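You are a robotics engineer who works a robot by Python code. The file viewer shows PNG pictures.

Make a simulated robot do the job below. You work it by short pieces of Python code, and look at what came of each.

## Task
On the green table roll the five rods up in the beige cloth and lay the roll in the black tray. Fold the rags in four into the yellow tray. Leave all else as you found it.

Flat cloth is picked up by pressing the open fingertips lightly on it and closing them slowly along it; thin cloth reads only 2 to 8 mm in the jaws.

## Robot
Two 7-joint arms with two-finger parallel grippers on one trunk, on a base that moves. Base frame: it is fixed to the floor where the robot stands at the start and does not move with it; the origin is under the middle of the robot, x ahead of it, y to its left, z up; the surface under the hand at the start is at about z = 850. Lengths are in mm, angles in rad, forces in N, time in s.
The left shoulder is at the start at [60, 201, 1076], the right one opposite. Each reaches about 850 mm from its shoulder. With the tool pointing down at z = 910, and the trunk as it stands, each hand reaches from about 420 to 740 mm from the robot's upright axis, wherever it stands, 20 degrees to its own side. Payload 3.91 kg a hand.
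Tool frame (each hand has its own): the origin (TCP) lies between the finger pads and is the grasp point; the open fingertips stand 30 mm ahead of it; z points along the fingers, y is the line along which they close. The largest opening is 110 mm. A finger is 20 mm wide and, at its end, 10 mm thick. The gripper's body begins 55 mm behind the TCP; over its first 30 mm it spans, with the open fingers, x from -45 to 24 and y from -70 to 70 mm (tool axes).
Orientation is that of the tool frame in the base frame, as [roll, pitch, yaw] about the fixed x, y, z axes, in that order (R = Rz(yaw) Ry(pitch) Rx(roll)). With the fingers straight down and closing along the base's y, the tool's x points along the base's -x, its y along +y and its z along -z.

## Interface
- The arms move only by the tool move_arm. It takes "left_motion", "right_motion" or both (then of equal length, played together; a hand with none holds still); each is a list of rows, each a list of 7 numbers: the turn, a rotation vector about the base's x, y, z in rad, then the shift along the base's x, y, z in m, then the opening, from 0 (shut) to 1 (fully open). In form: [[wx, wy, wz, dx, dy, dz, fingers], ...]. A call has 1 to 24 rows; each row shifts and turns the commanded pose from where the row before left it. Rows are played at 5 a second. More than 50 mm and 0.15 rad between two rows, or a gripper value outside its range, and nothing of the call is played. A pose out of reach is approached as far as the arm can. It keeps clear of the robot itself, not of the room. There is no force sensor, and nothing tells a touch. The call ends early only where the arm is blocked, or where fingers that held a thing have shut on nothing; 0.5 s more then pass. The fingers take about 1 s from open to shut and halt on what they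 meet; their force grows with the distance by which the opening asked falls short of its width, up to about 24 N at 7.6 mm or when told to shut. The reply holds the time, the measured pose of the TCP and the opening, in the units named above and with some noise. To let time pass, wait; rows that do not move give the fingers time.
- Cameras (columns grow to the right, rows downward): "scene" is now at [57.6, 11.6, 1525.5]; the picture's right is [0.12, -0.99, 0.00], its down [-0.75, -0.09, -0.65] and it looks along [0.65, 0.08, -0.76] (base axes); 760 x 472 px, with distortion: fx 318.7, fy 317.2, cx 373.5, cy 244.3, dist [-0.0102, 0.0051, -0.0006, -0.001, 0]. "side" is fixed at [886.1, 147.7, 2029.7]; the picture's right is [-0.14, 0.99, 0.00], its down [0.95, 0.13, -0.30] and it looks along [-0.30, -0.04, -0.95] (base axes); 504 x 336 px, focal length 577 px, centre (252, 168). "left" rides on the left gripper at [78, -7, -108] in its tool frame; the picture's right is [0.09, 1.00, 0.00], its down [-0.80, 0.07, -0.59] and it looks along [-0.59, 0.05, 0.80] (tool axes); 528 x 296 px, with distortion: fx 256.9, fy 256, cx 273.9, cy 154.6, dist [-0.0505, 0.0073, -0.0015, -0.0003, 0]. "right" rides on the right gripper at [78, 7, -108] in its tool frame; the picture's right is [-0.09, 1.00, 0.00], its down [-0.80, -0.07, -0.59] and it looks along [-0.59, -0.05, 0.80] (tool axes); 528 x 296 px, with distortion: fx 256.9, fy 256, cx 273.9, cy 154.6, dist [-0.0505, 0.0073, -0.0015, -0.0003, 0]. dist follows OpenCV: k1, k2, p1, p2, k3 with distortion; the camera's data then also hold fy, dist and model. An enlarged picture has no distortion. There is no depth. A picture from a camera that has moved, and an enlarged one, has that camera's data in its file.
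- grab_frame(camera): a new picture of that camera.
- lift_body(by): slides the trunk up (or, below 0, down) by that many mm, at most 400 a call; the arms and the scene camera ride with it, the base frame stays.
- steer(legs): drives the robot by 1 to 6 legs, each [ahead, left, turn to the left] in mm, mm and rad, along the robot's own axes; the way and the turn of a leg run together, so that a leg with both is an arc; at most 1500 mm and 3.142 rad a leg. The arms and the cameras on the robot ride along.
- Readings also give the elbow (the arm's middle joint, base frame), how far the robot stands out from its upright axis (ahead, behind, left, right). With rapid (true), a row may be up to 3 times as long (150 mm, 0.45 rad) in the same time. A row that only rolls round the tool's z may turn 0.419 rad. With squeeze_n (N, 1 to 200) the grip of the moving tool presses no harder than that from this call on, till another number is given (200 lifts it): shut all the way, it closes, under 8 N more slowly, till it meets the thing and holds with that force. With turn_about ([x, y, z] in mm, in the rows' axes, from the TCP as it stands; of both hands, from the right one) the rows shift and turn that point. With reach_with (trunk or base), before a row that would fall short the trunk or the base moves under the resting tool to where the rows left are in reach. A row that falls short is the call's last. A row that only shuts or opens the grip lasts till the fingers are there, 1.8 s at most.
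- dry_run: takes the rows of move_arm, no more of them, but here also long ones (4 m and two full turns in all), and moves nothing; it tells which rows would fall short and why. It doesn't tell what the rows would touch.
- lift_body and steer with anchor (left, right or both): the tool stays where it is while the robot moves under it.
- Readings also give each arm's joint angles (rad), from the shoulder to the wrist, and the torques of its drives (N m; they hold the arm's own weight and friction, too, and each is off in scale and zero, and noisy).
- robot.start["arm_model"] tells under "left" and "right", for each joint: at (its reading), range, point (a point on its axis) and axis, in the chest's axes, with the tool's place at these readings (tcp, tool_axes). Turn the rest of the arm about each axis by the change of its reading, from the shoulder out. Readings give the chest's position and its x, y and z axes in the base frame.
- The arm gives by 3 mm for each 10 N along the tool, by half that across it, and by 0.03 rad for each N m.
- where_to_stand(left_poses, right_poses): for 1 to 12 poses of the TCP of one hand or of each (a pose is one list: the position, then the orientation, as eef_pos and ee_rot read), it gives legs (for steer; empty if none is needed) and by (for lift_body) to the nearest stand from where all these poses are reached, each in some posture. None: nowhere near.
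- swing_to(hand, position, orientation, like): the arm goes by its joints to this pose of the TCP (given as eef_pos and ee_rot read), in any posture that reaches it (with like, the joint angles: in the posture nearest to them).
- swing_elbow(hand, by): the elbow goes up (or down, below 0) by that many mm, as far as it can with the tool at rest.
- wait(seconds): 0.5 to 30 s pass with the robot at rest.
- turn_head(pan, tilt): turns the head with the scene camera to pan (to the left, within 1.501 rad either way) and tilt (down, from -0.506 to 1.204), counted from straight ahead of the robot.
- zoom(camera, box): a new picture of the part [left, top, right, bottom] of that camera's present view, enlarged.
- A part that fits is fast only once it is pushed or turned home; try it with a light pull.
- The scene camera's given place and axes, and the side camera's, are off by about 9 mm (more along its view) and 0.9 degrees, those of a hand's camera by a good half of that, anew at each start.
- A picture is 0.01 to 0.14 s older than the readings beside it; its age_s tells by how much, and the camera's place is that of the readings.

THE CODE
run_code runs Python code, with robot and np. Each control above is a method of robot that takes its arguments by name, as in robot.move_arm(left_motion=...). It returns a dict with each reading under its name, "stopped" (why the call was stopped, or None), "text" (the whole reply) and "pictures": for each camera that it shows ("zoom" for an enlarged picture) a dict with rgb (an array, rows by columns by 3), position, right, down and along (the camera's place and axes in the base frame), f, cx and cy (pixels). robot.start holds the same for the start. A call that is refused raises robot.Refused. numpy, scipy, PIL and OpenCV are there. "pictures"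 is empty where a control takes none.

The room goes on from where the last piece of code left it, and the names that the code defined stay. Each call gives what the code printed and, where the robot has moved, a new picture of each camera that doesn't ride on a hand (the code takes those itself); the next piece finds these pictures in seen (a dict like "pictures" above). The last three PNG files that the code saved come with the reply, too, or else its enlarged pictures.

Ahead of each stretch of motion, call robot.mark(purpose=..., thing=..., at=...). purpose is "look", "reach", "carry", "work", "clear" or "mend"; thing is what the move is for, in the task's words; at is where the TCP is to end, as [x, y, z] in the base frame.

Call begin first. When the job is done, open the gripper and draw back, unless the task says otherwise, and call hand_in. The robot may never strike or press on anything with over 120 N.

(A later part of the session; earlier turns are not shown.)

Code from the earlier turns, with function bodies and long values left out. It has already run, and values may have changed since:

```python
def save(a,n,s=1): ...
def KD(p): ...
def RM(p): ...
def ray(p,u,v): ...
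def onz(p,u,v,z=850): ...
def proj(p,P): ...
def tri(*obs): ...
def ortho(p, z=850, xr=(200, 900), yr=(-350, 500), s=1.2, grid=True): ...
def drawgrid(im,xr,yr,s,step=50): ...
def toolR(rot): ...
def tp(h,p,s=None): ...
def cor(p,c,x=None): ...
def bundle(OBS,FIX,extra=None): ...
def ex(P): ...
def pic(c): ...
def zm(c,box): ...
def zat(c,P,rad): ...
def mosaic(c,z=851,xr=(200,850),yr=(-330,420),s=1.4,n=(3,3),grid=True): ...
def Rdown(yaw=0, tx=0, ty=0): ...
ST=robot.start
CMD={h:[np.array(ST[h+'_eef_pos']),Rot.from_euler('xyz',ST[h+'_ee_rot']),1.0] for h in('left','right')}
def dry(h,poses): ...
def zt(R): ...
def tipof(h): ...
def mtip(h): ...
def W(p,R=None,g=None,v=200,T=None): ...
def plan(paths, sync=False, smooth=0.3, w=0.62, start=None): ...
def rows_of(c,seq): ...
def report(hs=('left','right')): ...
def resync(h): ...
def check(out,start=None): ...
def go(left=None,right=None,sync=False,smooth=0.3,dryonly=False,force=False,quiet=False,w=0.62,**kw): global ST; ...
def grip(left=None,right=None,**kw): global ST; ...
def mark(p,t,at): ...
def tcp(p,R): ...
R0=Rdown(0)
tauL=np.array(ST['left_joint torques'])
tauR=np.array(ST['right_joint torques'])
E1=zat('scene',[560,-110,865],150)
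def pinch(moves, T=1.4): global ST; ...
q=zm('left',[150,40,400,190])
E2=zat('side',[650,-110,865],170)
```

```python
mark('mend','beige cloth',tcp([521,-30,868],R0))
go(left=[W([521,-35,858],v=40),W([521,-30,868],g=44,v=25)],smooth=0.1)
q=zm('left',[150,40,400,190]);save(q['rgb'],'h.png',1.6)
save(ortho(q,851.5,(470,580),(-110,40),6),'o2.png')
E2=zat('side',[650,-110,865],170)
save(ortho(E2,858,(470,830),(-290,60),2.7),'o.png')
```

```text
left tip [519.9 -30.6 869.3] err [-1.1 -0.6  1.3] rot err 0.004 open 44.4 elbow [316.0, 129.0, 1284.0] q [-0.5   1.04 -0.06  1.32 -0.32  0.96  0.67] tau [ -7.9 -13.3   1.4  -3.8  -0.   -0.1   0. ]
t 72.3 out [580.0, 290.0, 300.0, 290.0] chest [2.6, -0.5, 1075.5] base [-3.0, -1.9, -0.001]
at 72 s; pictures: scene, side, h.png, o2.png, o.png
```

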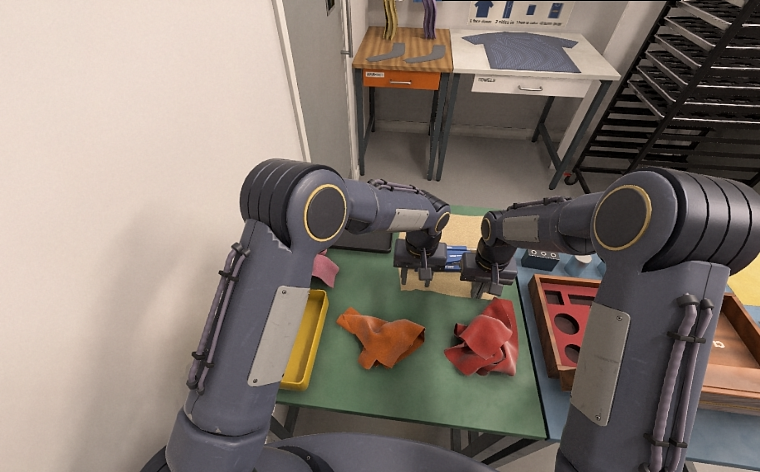

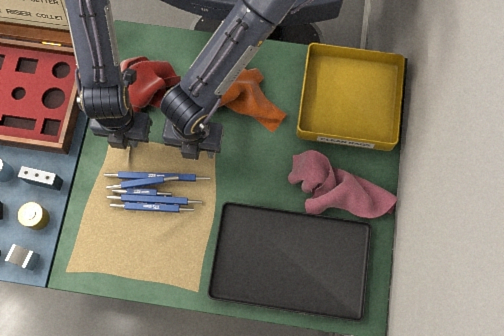

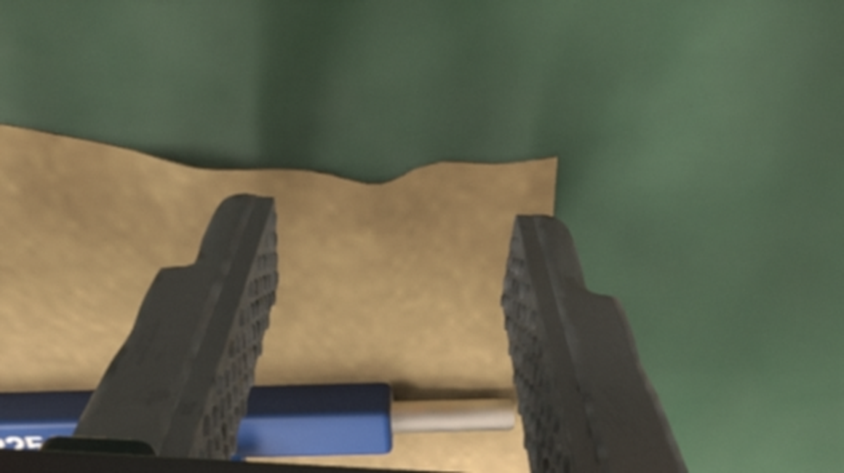

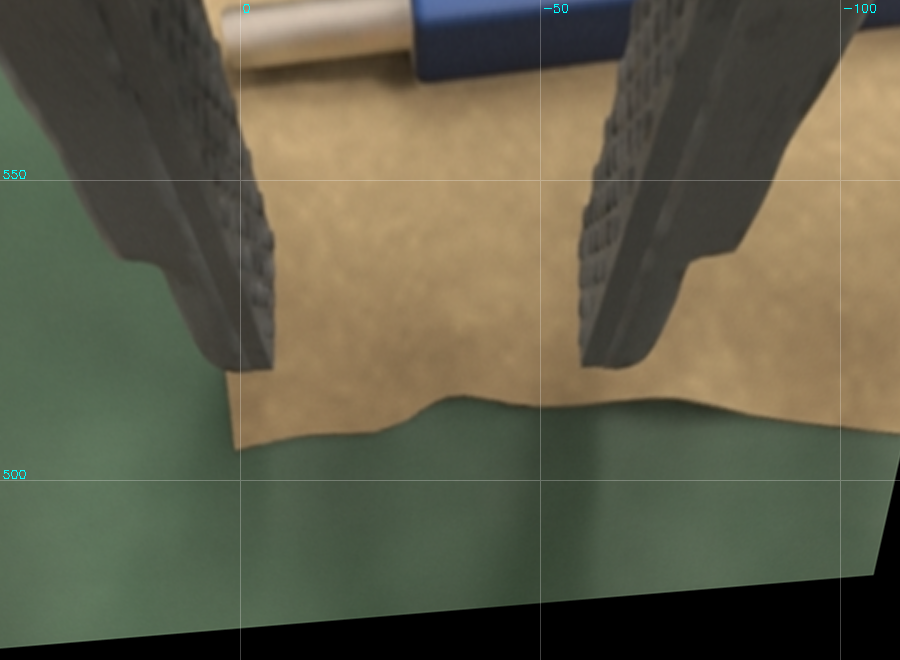

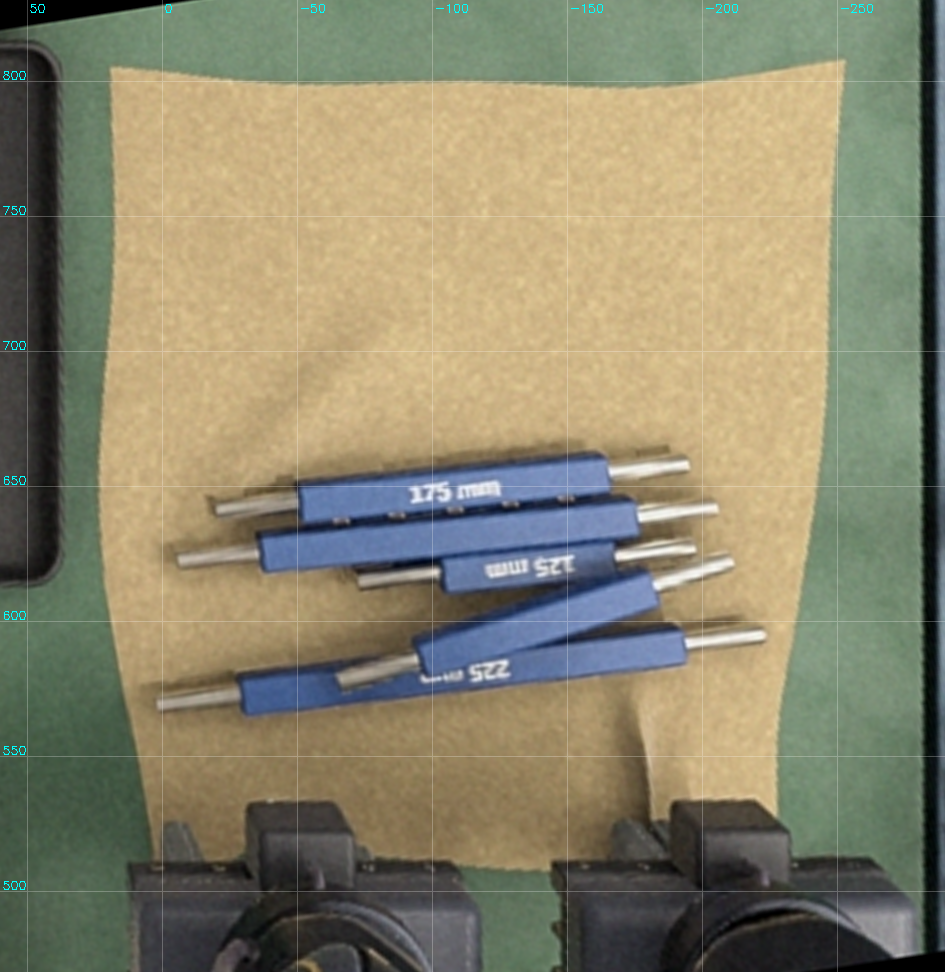

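```python
mark('mend','150 mm rod',tcp([588,-47,866],R0))
go(left=[W([548,-47,866],g=50,v=90),W([588,-47,866],v=50)],smooth=0.2)
q=pic('left');save(q['rgb'],'h.png',1.6)
E2=zat('side',[650,-110,865],170)
save(ortho(E2,858,(470,830),(-290,60),2.7),'o.png')
```

```text
left tip [586.4 -46.9 867. ] err [-1.6  0.1  1. ] rot err 0.003 open 50.4 elbow [346.0, 110.0, 1231.0] q [-0.45  1.22 -0.05  0.94 -0.3   1.15  0.58] tau [-10.3 -14.8   1.2  -4.5  -0.1  -0.1   0.1]
t 74.1 out [640.0, 290.0, 290.0, 290.0] chest [2.8, -0.6, 1075.5] base [-3.0, -1.9, -0.001]
at 74 s; pictures: scene, side, h.png, o.png
```

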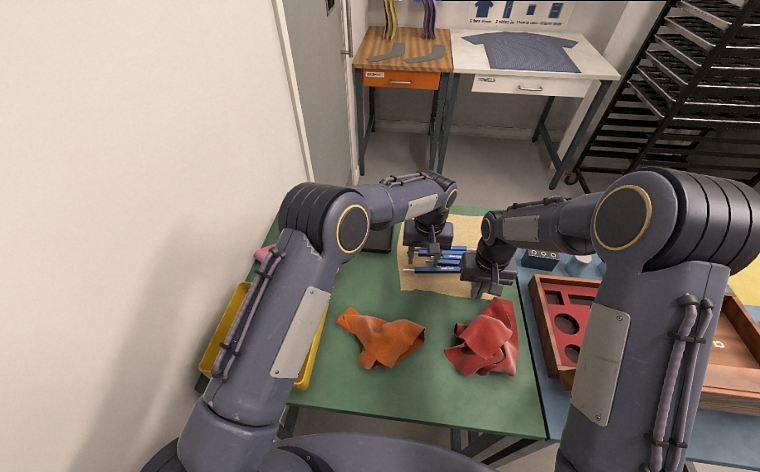

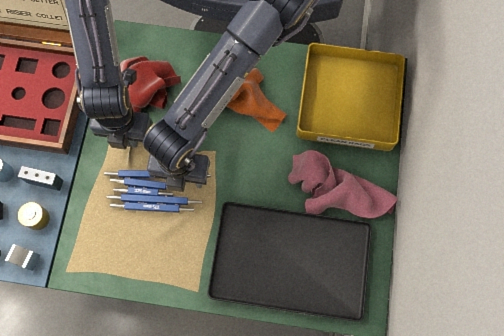

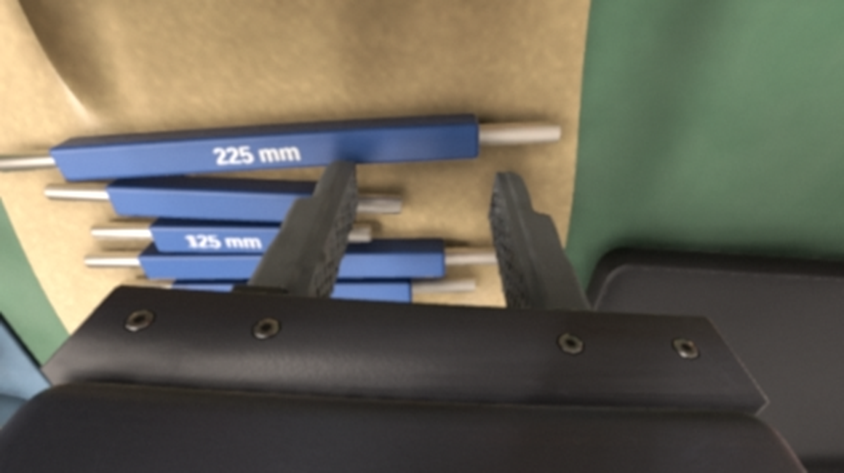

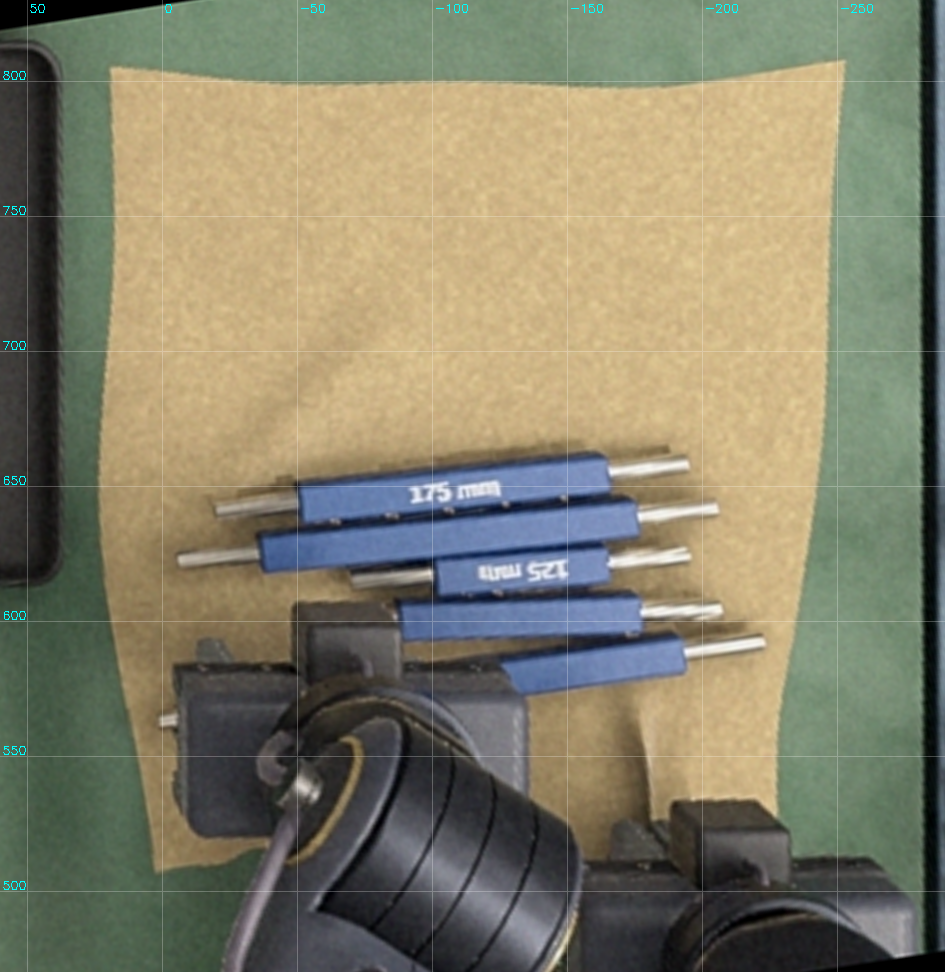

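```python
R12=Rdown(12)
mark('mend','225 mm rod',tcp([564,-48,853],R12))
go(left=[W([560,-48,869],R12,v=80),W([541,-48,866],v=60),W([541,-48,853],v=50),W([564.5,-48,853],v=30),W([552,-44,858],v=60),W([524,-33,862],R0,44,v=80)],smooth=0.15)
q=pic('left');save(q['rgb'],'h.png',1.6)
save(ortho(q,851.5,(470,600),(-130,40),5),'o2.png')
E2=zat('side',[650,-110,865],170)
save(ortho(E2,858,(470,830),(-290,60),2.7),'o.png')
```

```text
left tip [523.  -33.4 863.3] err [-1.  -0.4  1.3] rot err 0.003 open 44.4 elbow [319.0, 125.0, 1279.0] q [-0.5   1.06 -0.07  1.31 -0.31  0.95  0.67] tau [ -8.4 -12.7   1.2  -4.4   0.1   0.1   0.1]
t 77.3 out [580.0, 290.0, 300.0, 290.0] chest [2.6, -0.5, 1075.5] base [-3.0, -1.9, -0.001]
at 77 s; pictures: scene, side, h.png, o2.png, o.png
```

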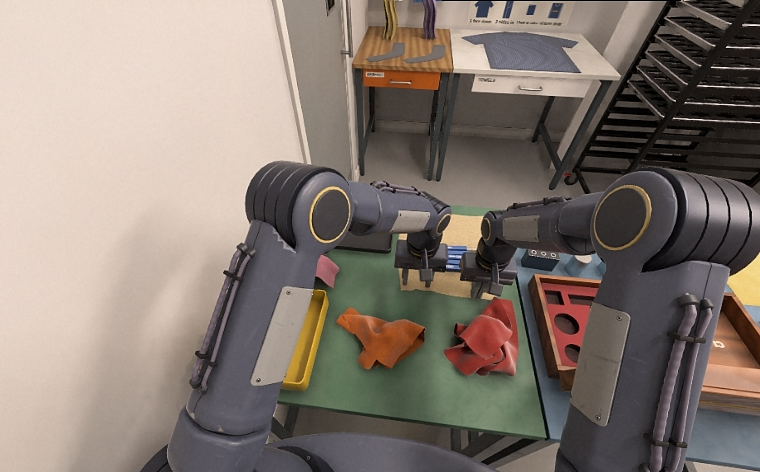

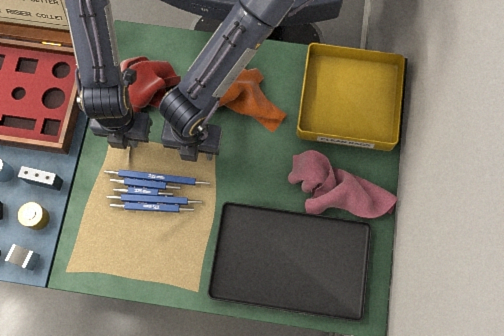

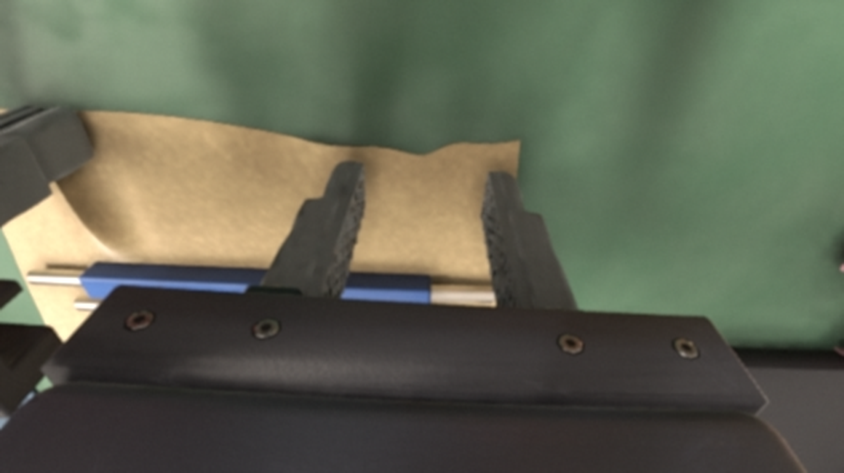

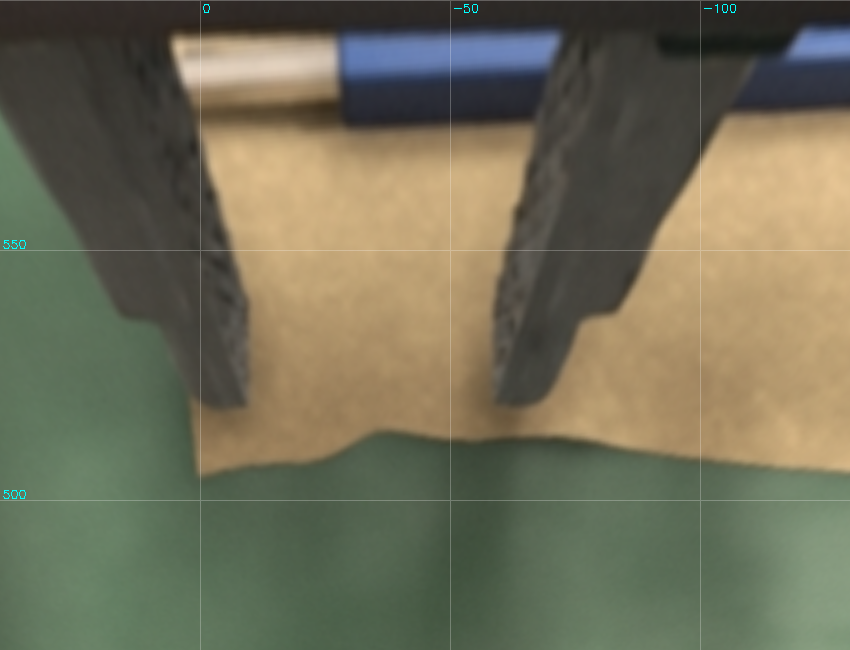

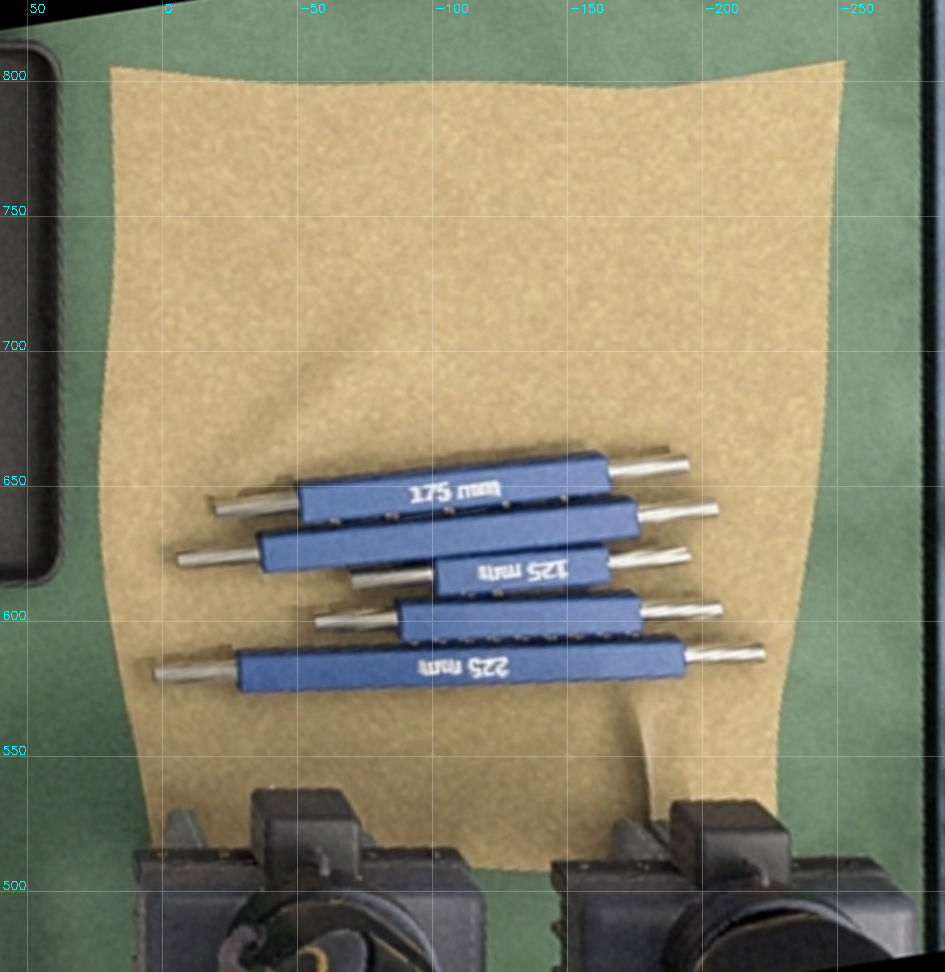

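```python
mark('reach','beige cloth',tcp([524,-33,848.6],R0))
go(left=[W([524,-33,848.6],v=20)],smooth=0.1)
print(np.array(ST['left_joint torques'])-tauL)
pinch({'left':[0,-4,0]},T=2.0)
q=zm('left',[150,40,400,190]);save(q['rgb'],'h.png',1.6)
E2=zat('side',[650,-110,865],170)
save(ortho(E2,858,(470,830),(-290,60),2.7),'o.png')
```

```text
left tip [523.  -33.  851.3] err [-1.  -0.   2.7] rot err 0.003 open 44.4 elbow [323.0, 123.0, 1273.0] q [-0.49  1.08 -0.07  1.31 -0.32  0.93  0.67] tau [ -8.3 -12.2   1.   -3.2  -0.1  -0.2   0.1]
t 78.3 out [580.0, 290.0, 300.0, 290.0] chest [2.5, -0.5, 1075.5] base [-3.0, -1.9, -0.001]
[-0.63  0.94 -0.19  0.66  0.03 -0.17  0.07]
open 2.1 2.1 None
at 83 s; pictures: scene, side, h.png, o.png
```

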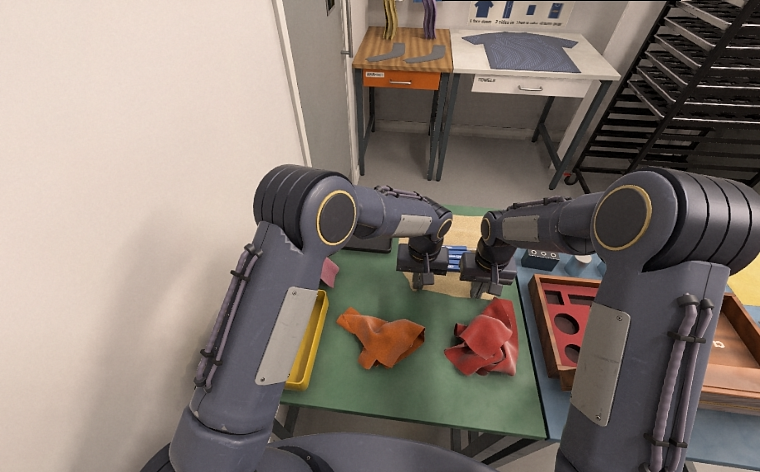

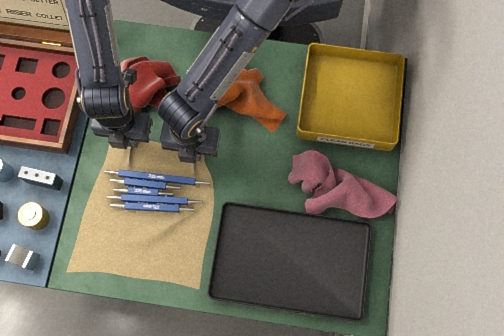

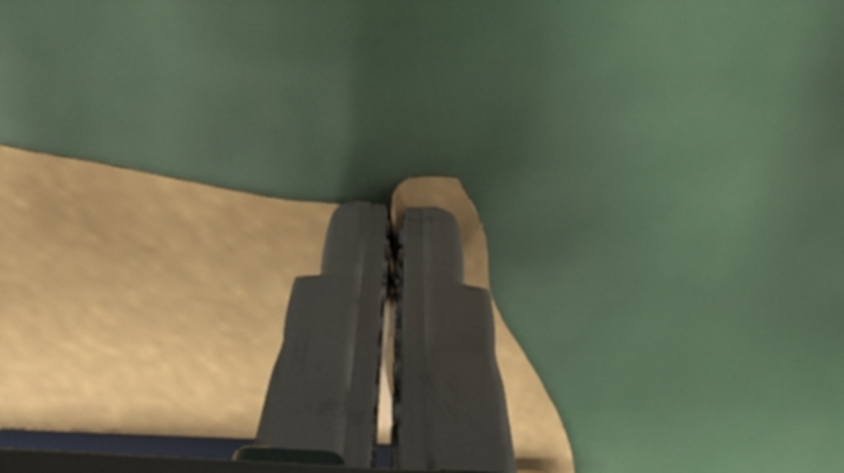

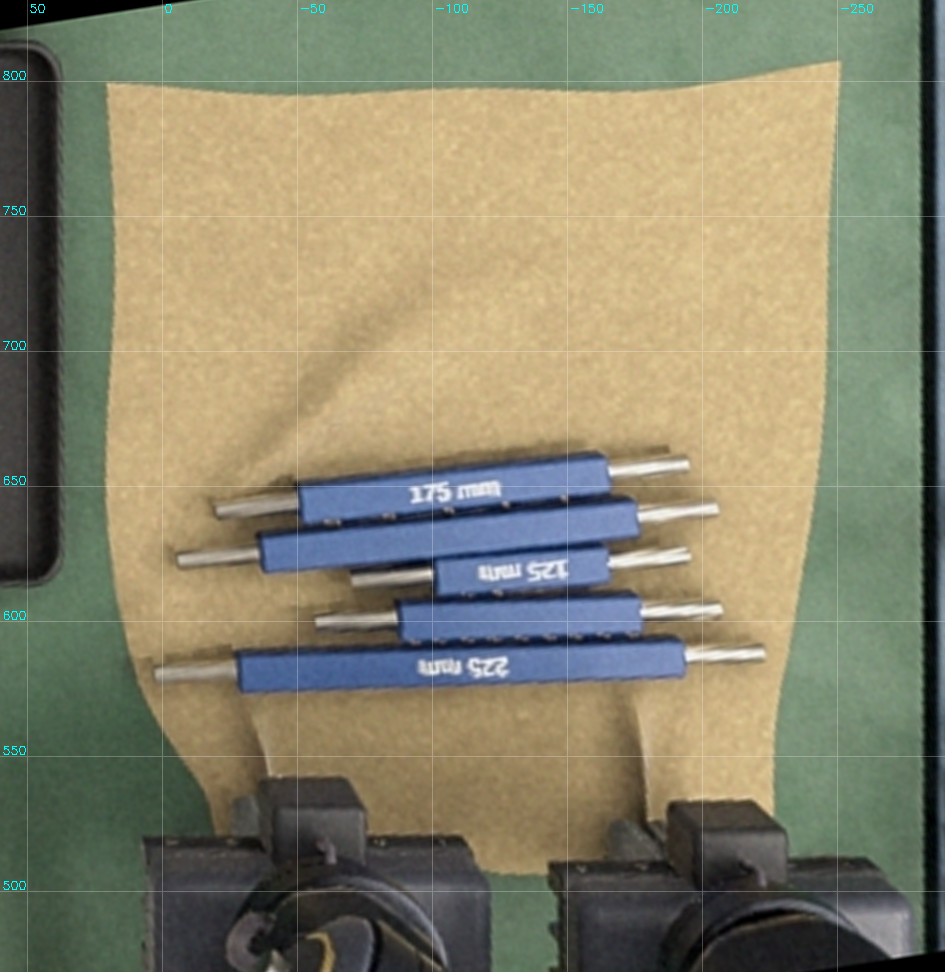

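```python
mark('work','beige cloth',tcp([618,-37,872],R0))
go(left=[W([530,-37,870],v=70),W([552,-37,889],v=70),W([584,-37,893],v=70),W([606,-37,884],v=60)],
   right=[W([523,-178,873],v=70),W([549,-178,895],v=70),W([586,-178,901],v=70),W([616,-178,886],v=60)],sync=True)
p=pic('left');q=pic('right');save(np.vstack([p['rgb'],q['rgb']]),'h.png',1.6)
E1=zat('scene',[600,-110,865],150);save(E1['rgb'],'e1.png',1)
E2=zat('side',[650,-110,865],170)
save(ortho(E2,858,(470,830),(-290,60),2.7),'o.png')
```

```text
left tip [604.9 -38.3 885. ] err [-1.1 -1.3  1. ] rot err 0.003 open 2.1 elbow [349.0, 112.0, 1227.0] q [-0.44  1.23 -0.05  0.84 -0.29  1.22  0.54] tau [ -7.7 -15.4   0.   -4.3  -0.9   0.3   0.1]
right tip [ 613.7 -177.4  886.6] err [-2.3  0.6  0.6] rot err 0.009 open 2.1 elbow [338.0, -217.0, 1268.0] q [-0.18  0.99 -0.23  1.1  -0.17  1.09  0.13] tau [ -6.9 -17.3   0.5  -6.   -0.6  -0.1   0.1]
t 85.9 out [660.0, 290.0, 290.0, 290.0] chest [3.2, -0.6, 1075.5] base [-3.0, -1.9, -0.001]
at 87 s; pictures: scene, side, h.png, e1.png, o.png
```

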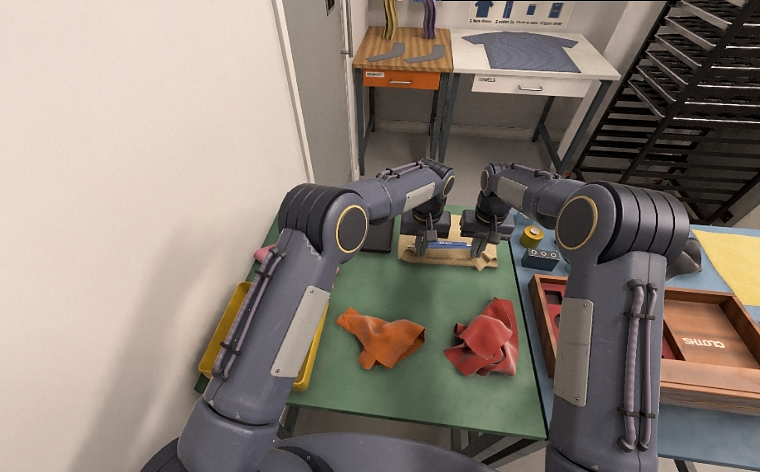

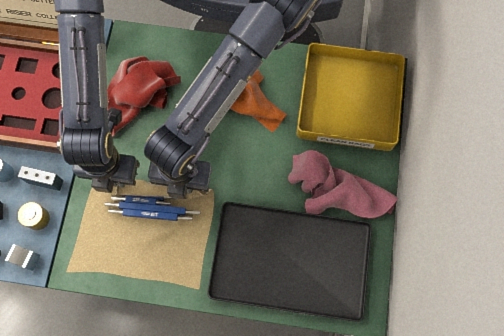

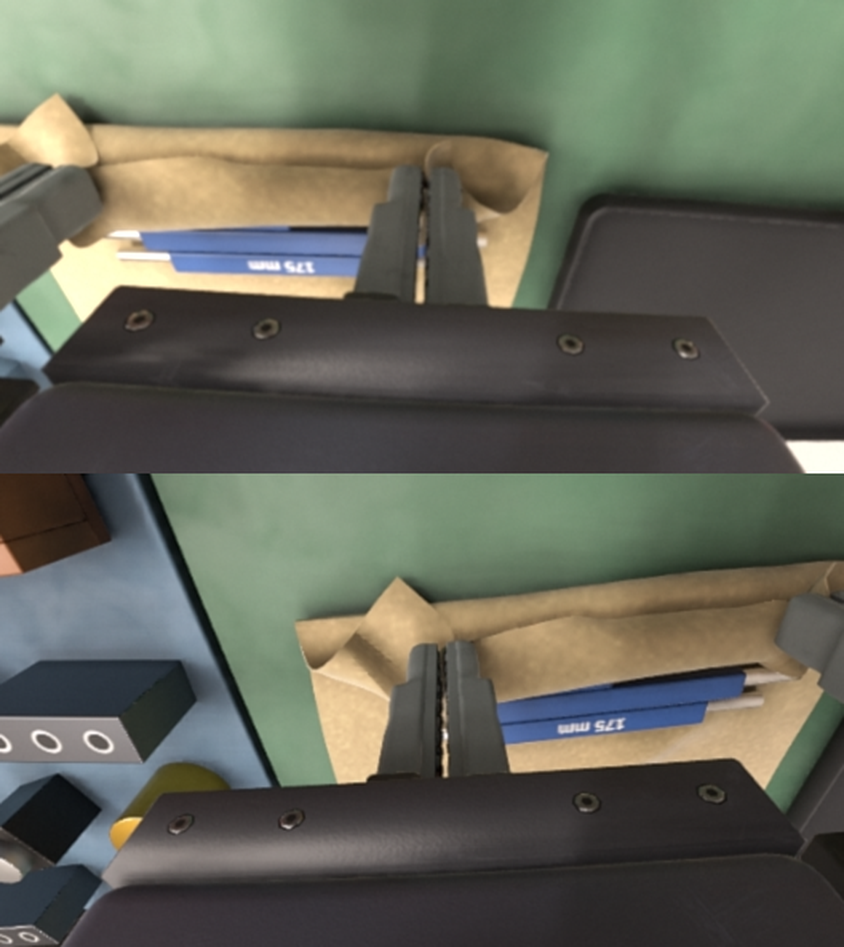

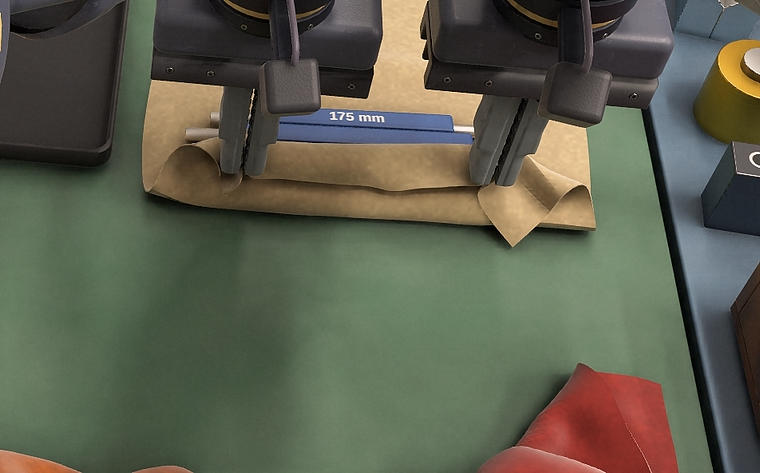

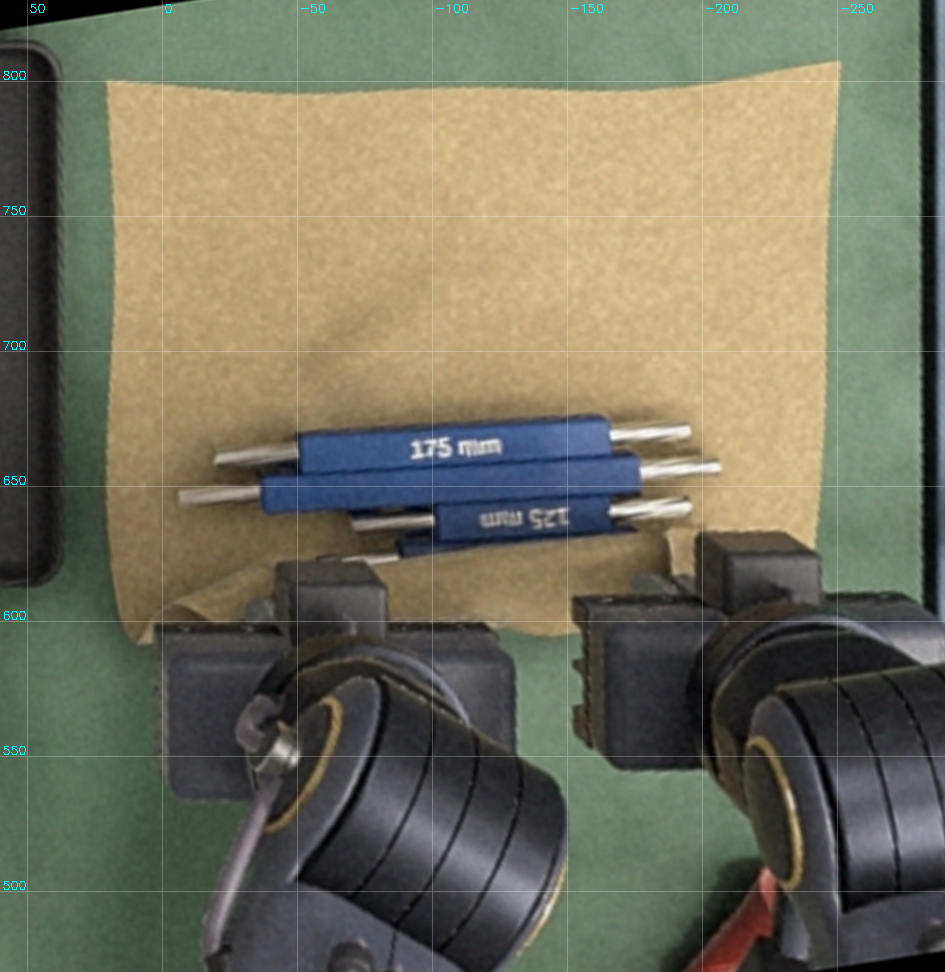

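```python
mark('work','beige cloth',tcp([632,-39,871],R0))
go(left=[W([622,-39,875],v=50),W([632,-39,871],v=40)],right=[W([630,-177,876],v=50),W([640,-177,871],v=40)],sync=True,smooth=0.2)
p=pic('left');q=pic('right');save(np.vstack([p['rgb'],q['rgb']]),'h.png',1.6)
E1=zat('scene',[630,-110,865],150);save(E1['rgb'],'e1.png',1)
E2=zat('side',[650,-110,865],170)
save(ortho(E2,858,(470,830),(-290,60),2.7),'o.png')
```

```text
left tip [631.5 -39.6 872. ] err [-0.5 -0.6  1. ] rot err 0.003 open 2.1 elbow [362.0, 103.0, 1191.0] q [-0.41  1.35 -0.05  0.64 -0.29  1.3   0.49] tau [ -8.8 -15.7   0.5  -4.9  -0.5   0.4   0. ]
right tip [ 638.6 -177.6  871.8] err [-1.4 -0.6  0.8] rot err 0.006 open 2.1 elbow [355.0, -212.0, 1240.0] q [-0.16  1.08 -0.22  0.96 -0.17  1.14  0.12] tau [ -6.8 -18.5   0.6  -5.7  -0.4  -0.2  -0. ]
t 88.0 out [680.0, 290.0, 290.0, 290.0] chest [3.4, -0.6, 1075.5] base [-3.0, -1.9, -0.001]
at 88 s; pictures: scene, side, h.png, e1.png, o.png
```

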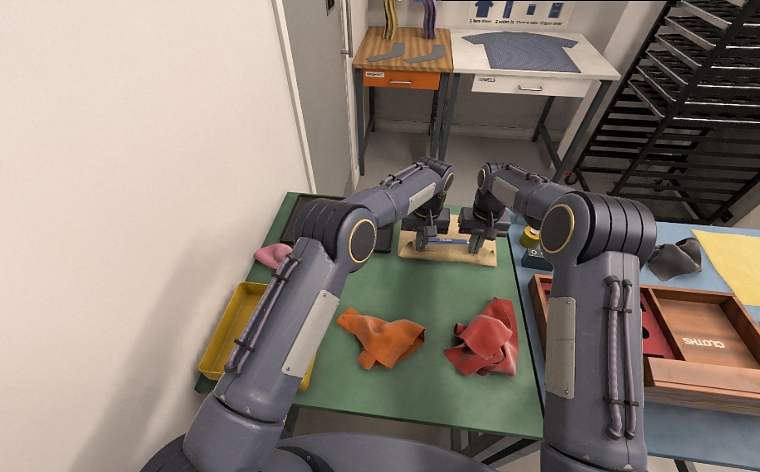

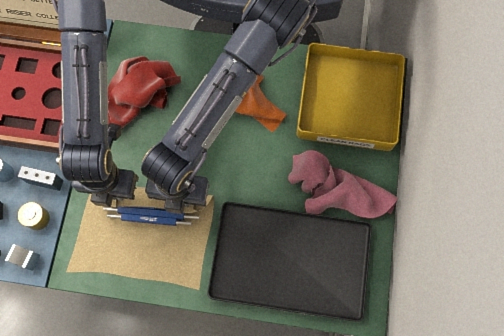

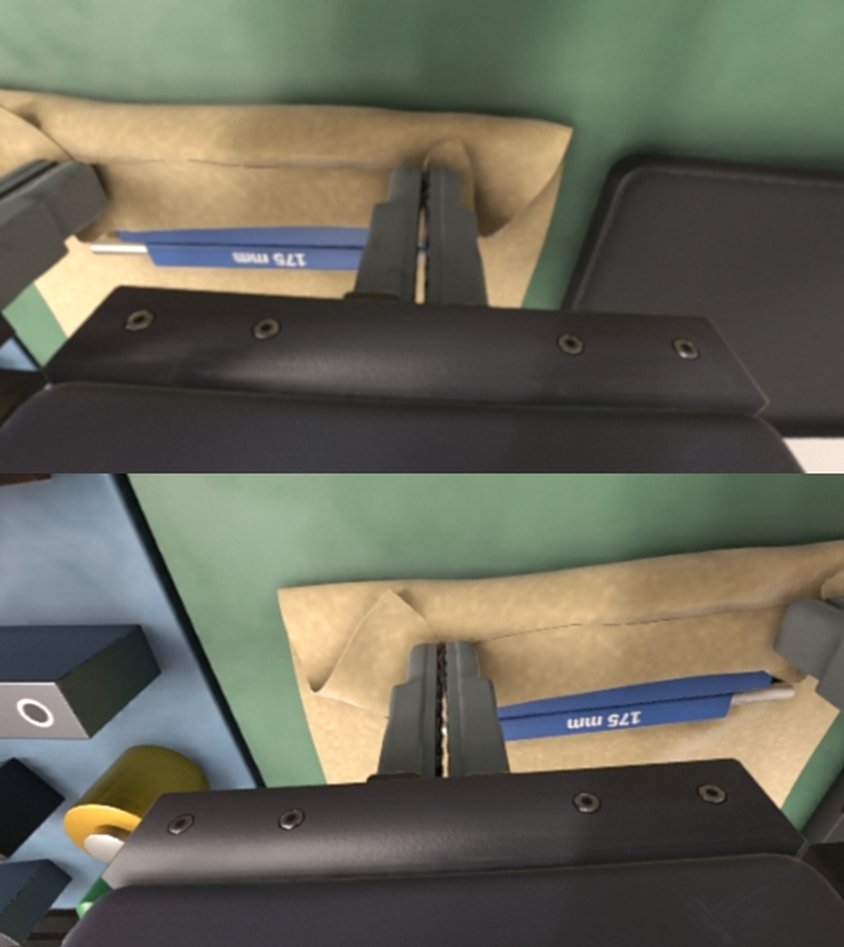

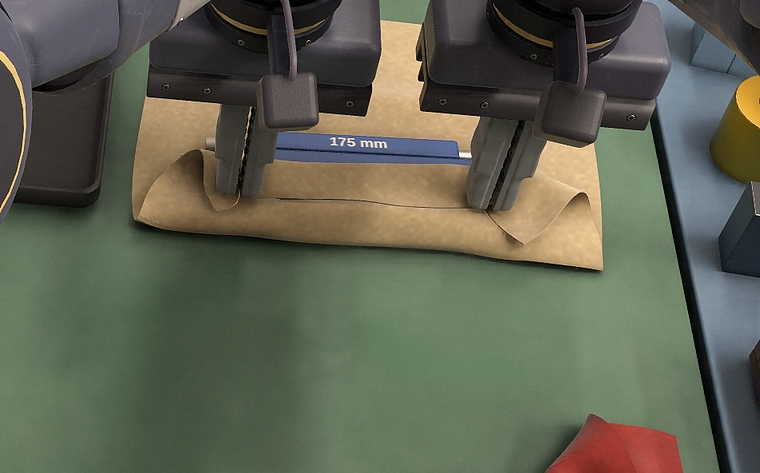

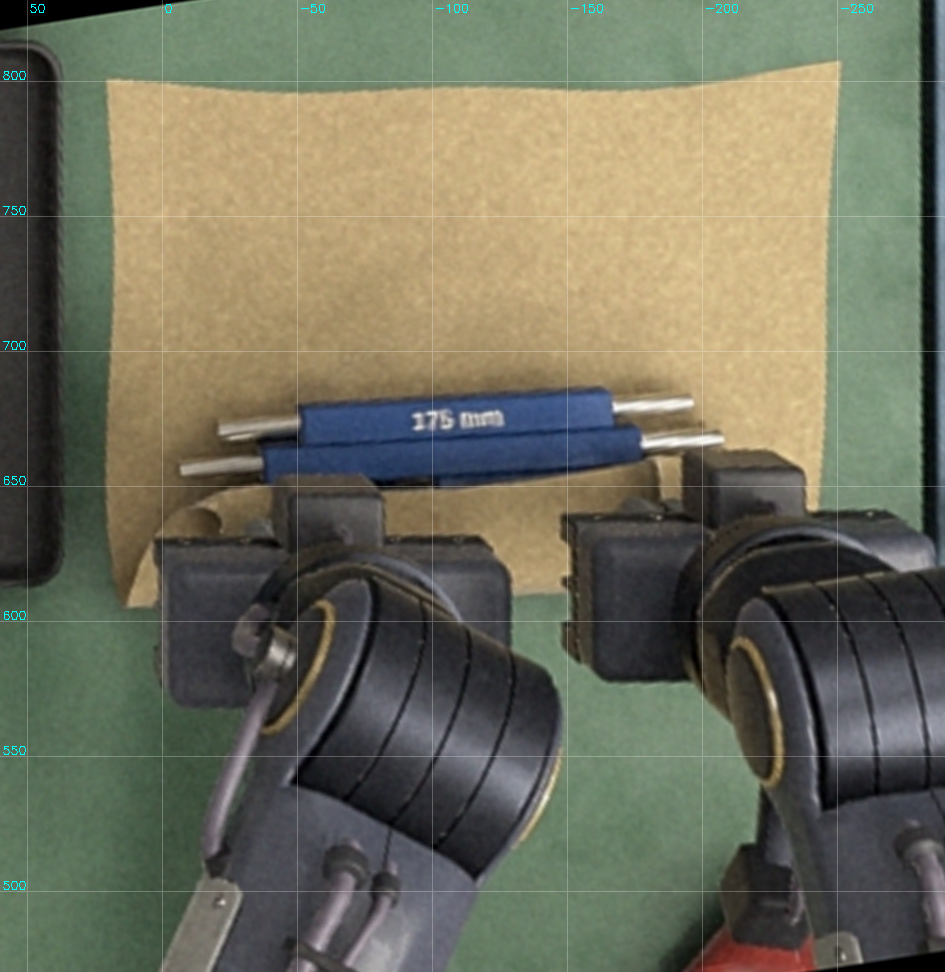

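```python
mark('clear','beige cloth',tcp([632,-39,884],R0))
go(left=[W(None,g=50,T=0.6),W([632,-37,884],v=40)],right=[W(None,g=50,T=0.6),W([640,-179,884],v=40)],sync=True,smooth=0.1)
p=pic('left');q=pic('right');save(np.vstack([p['rgb'],q['rgb']]),'h.png',1.6)
E1=zat('scene',[630,-110,865],150);save(E1['rgb'],'e1.png',1)
```

```text
left tip [631.  -37.4 884.9] err [-1.  -0.4  0.9] rot err 0.006 open 49.9 elbow [360.0, 104.0, 1196.0] q [-0.42  1.33 -0.05  0.63 -0.28  1.33  0.49] tau [-10.7 -15.6   0.9  -4.9  -0.   -0.1   0.1]
right tip [ 639.1 -180.3  885.3] err [-0.9 -1.3  1.3] rot err 0.006 open 49.9 elbow [352.0, -214.1, 1246.0] q [-0.16  1.06 -0.22  0.95 -0.17  1.16  0.12] tau [ -8.3 -17.6   1.6  -5.5   0.   -0.1   0. ]
t 95.5 out [680.0, 290.0, 290.0, 290.0] chest [3.4, -0.6, 1075.5] base [-3.0, -1.9, -0.001]
at 95 s; pictures: scene, side, h.png, e1.png
```

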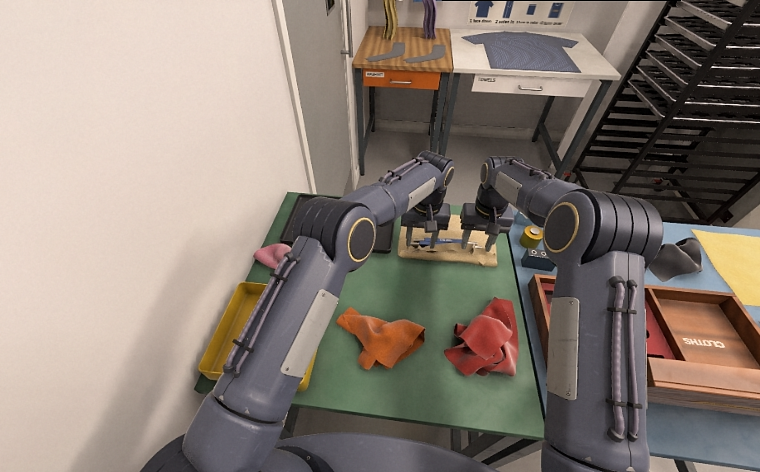

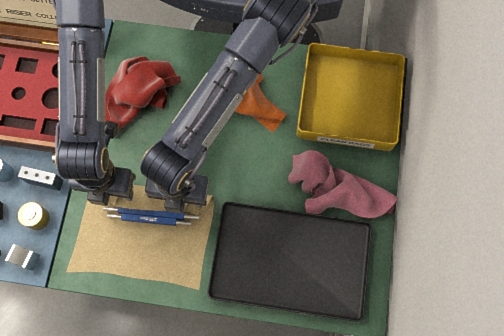

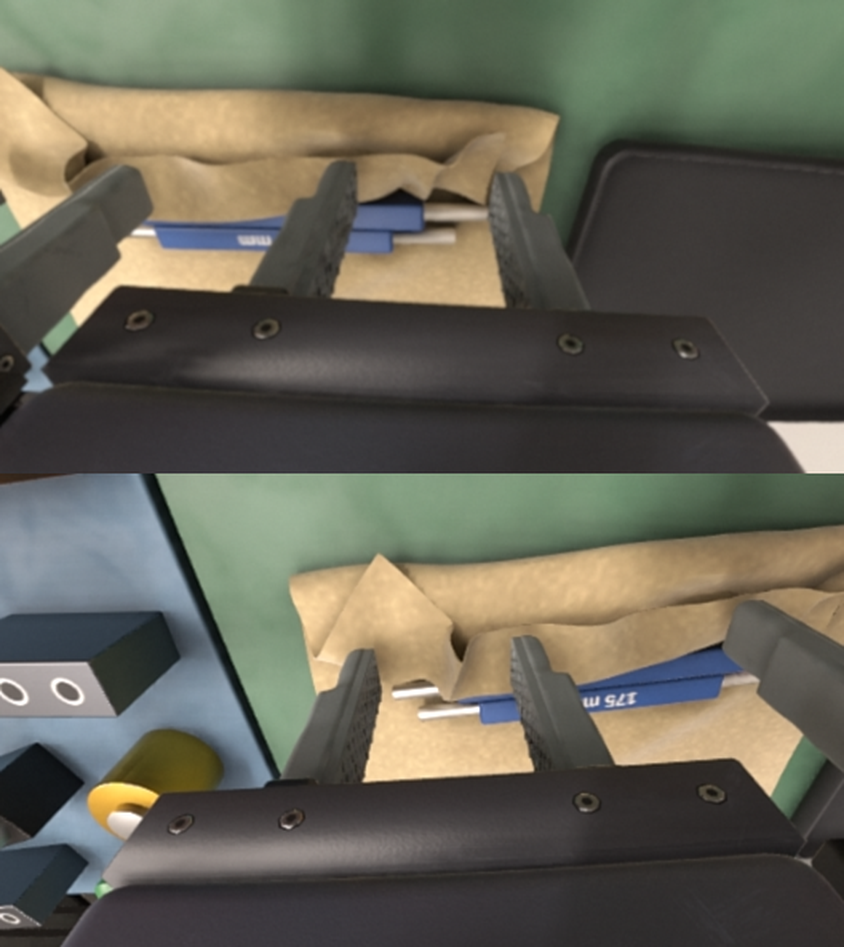

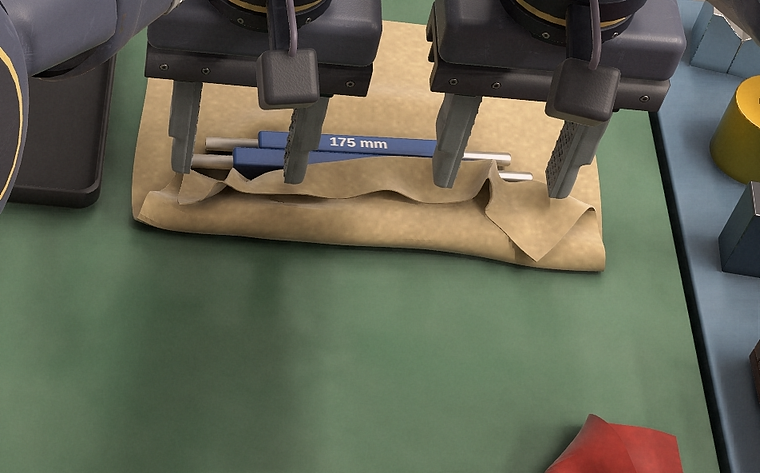

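```python
mark('work','beige cloth',tcp([655,-37,866],R0))
go(left=[W([604,-37,878],v=90),W([604,-37,866],v=50),W([655,-37,866],v=45)],right=[W([604,-179,878],v=90),W([604,-179,866],v=50),W([659,-179,866],v=45)],sync=True,smooth=0.2)
p=pic('left');q=pic('right');save(np.vstack([p['rgb'],q['rgb']]),'h.png',1.6)
E1=zat('scene',[630,-110,865],150);save(E1['rgb'],'e1.png',1)
E2=zat('side',[650,-110,865],170)
save(ortho(E2,858,(470,830),(-290,60),2.7),'o.png')
```

```text
left tip [654.  -37.1 867.7] err [-1.  -0.1  1.7] rot err 0.006 open 49.9 elbow [371.0, 93.0, 1150.0] q [-0.39  1.48 -0.05  0.38 -0.28  1.43  0.44] tau [-10.2 -16.2   0.7  -5.   -0.    0.    0. ]
right tip [ 657.9 -179.7  866.6] err [-1.1 -0.7  0.6] rot err 0.006 open 49.9 elbow [366.0, -210.0, 1218.0] q [-0.13  1.15 -0.22  0.82 -0.16  1.2   0.1 ] tau [ -8.8 -18.9   1.4  -5.6   0.   -0.   -0. ]
t 98.7 out [700.0, 290.0, 290.0, 290.0] chest [3.4, -0.6, 1075.5] base [-3.0, -1.9, -0.001]
at 99 s; pictures: scene, side, h.png, e1.png, o.png
```

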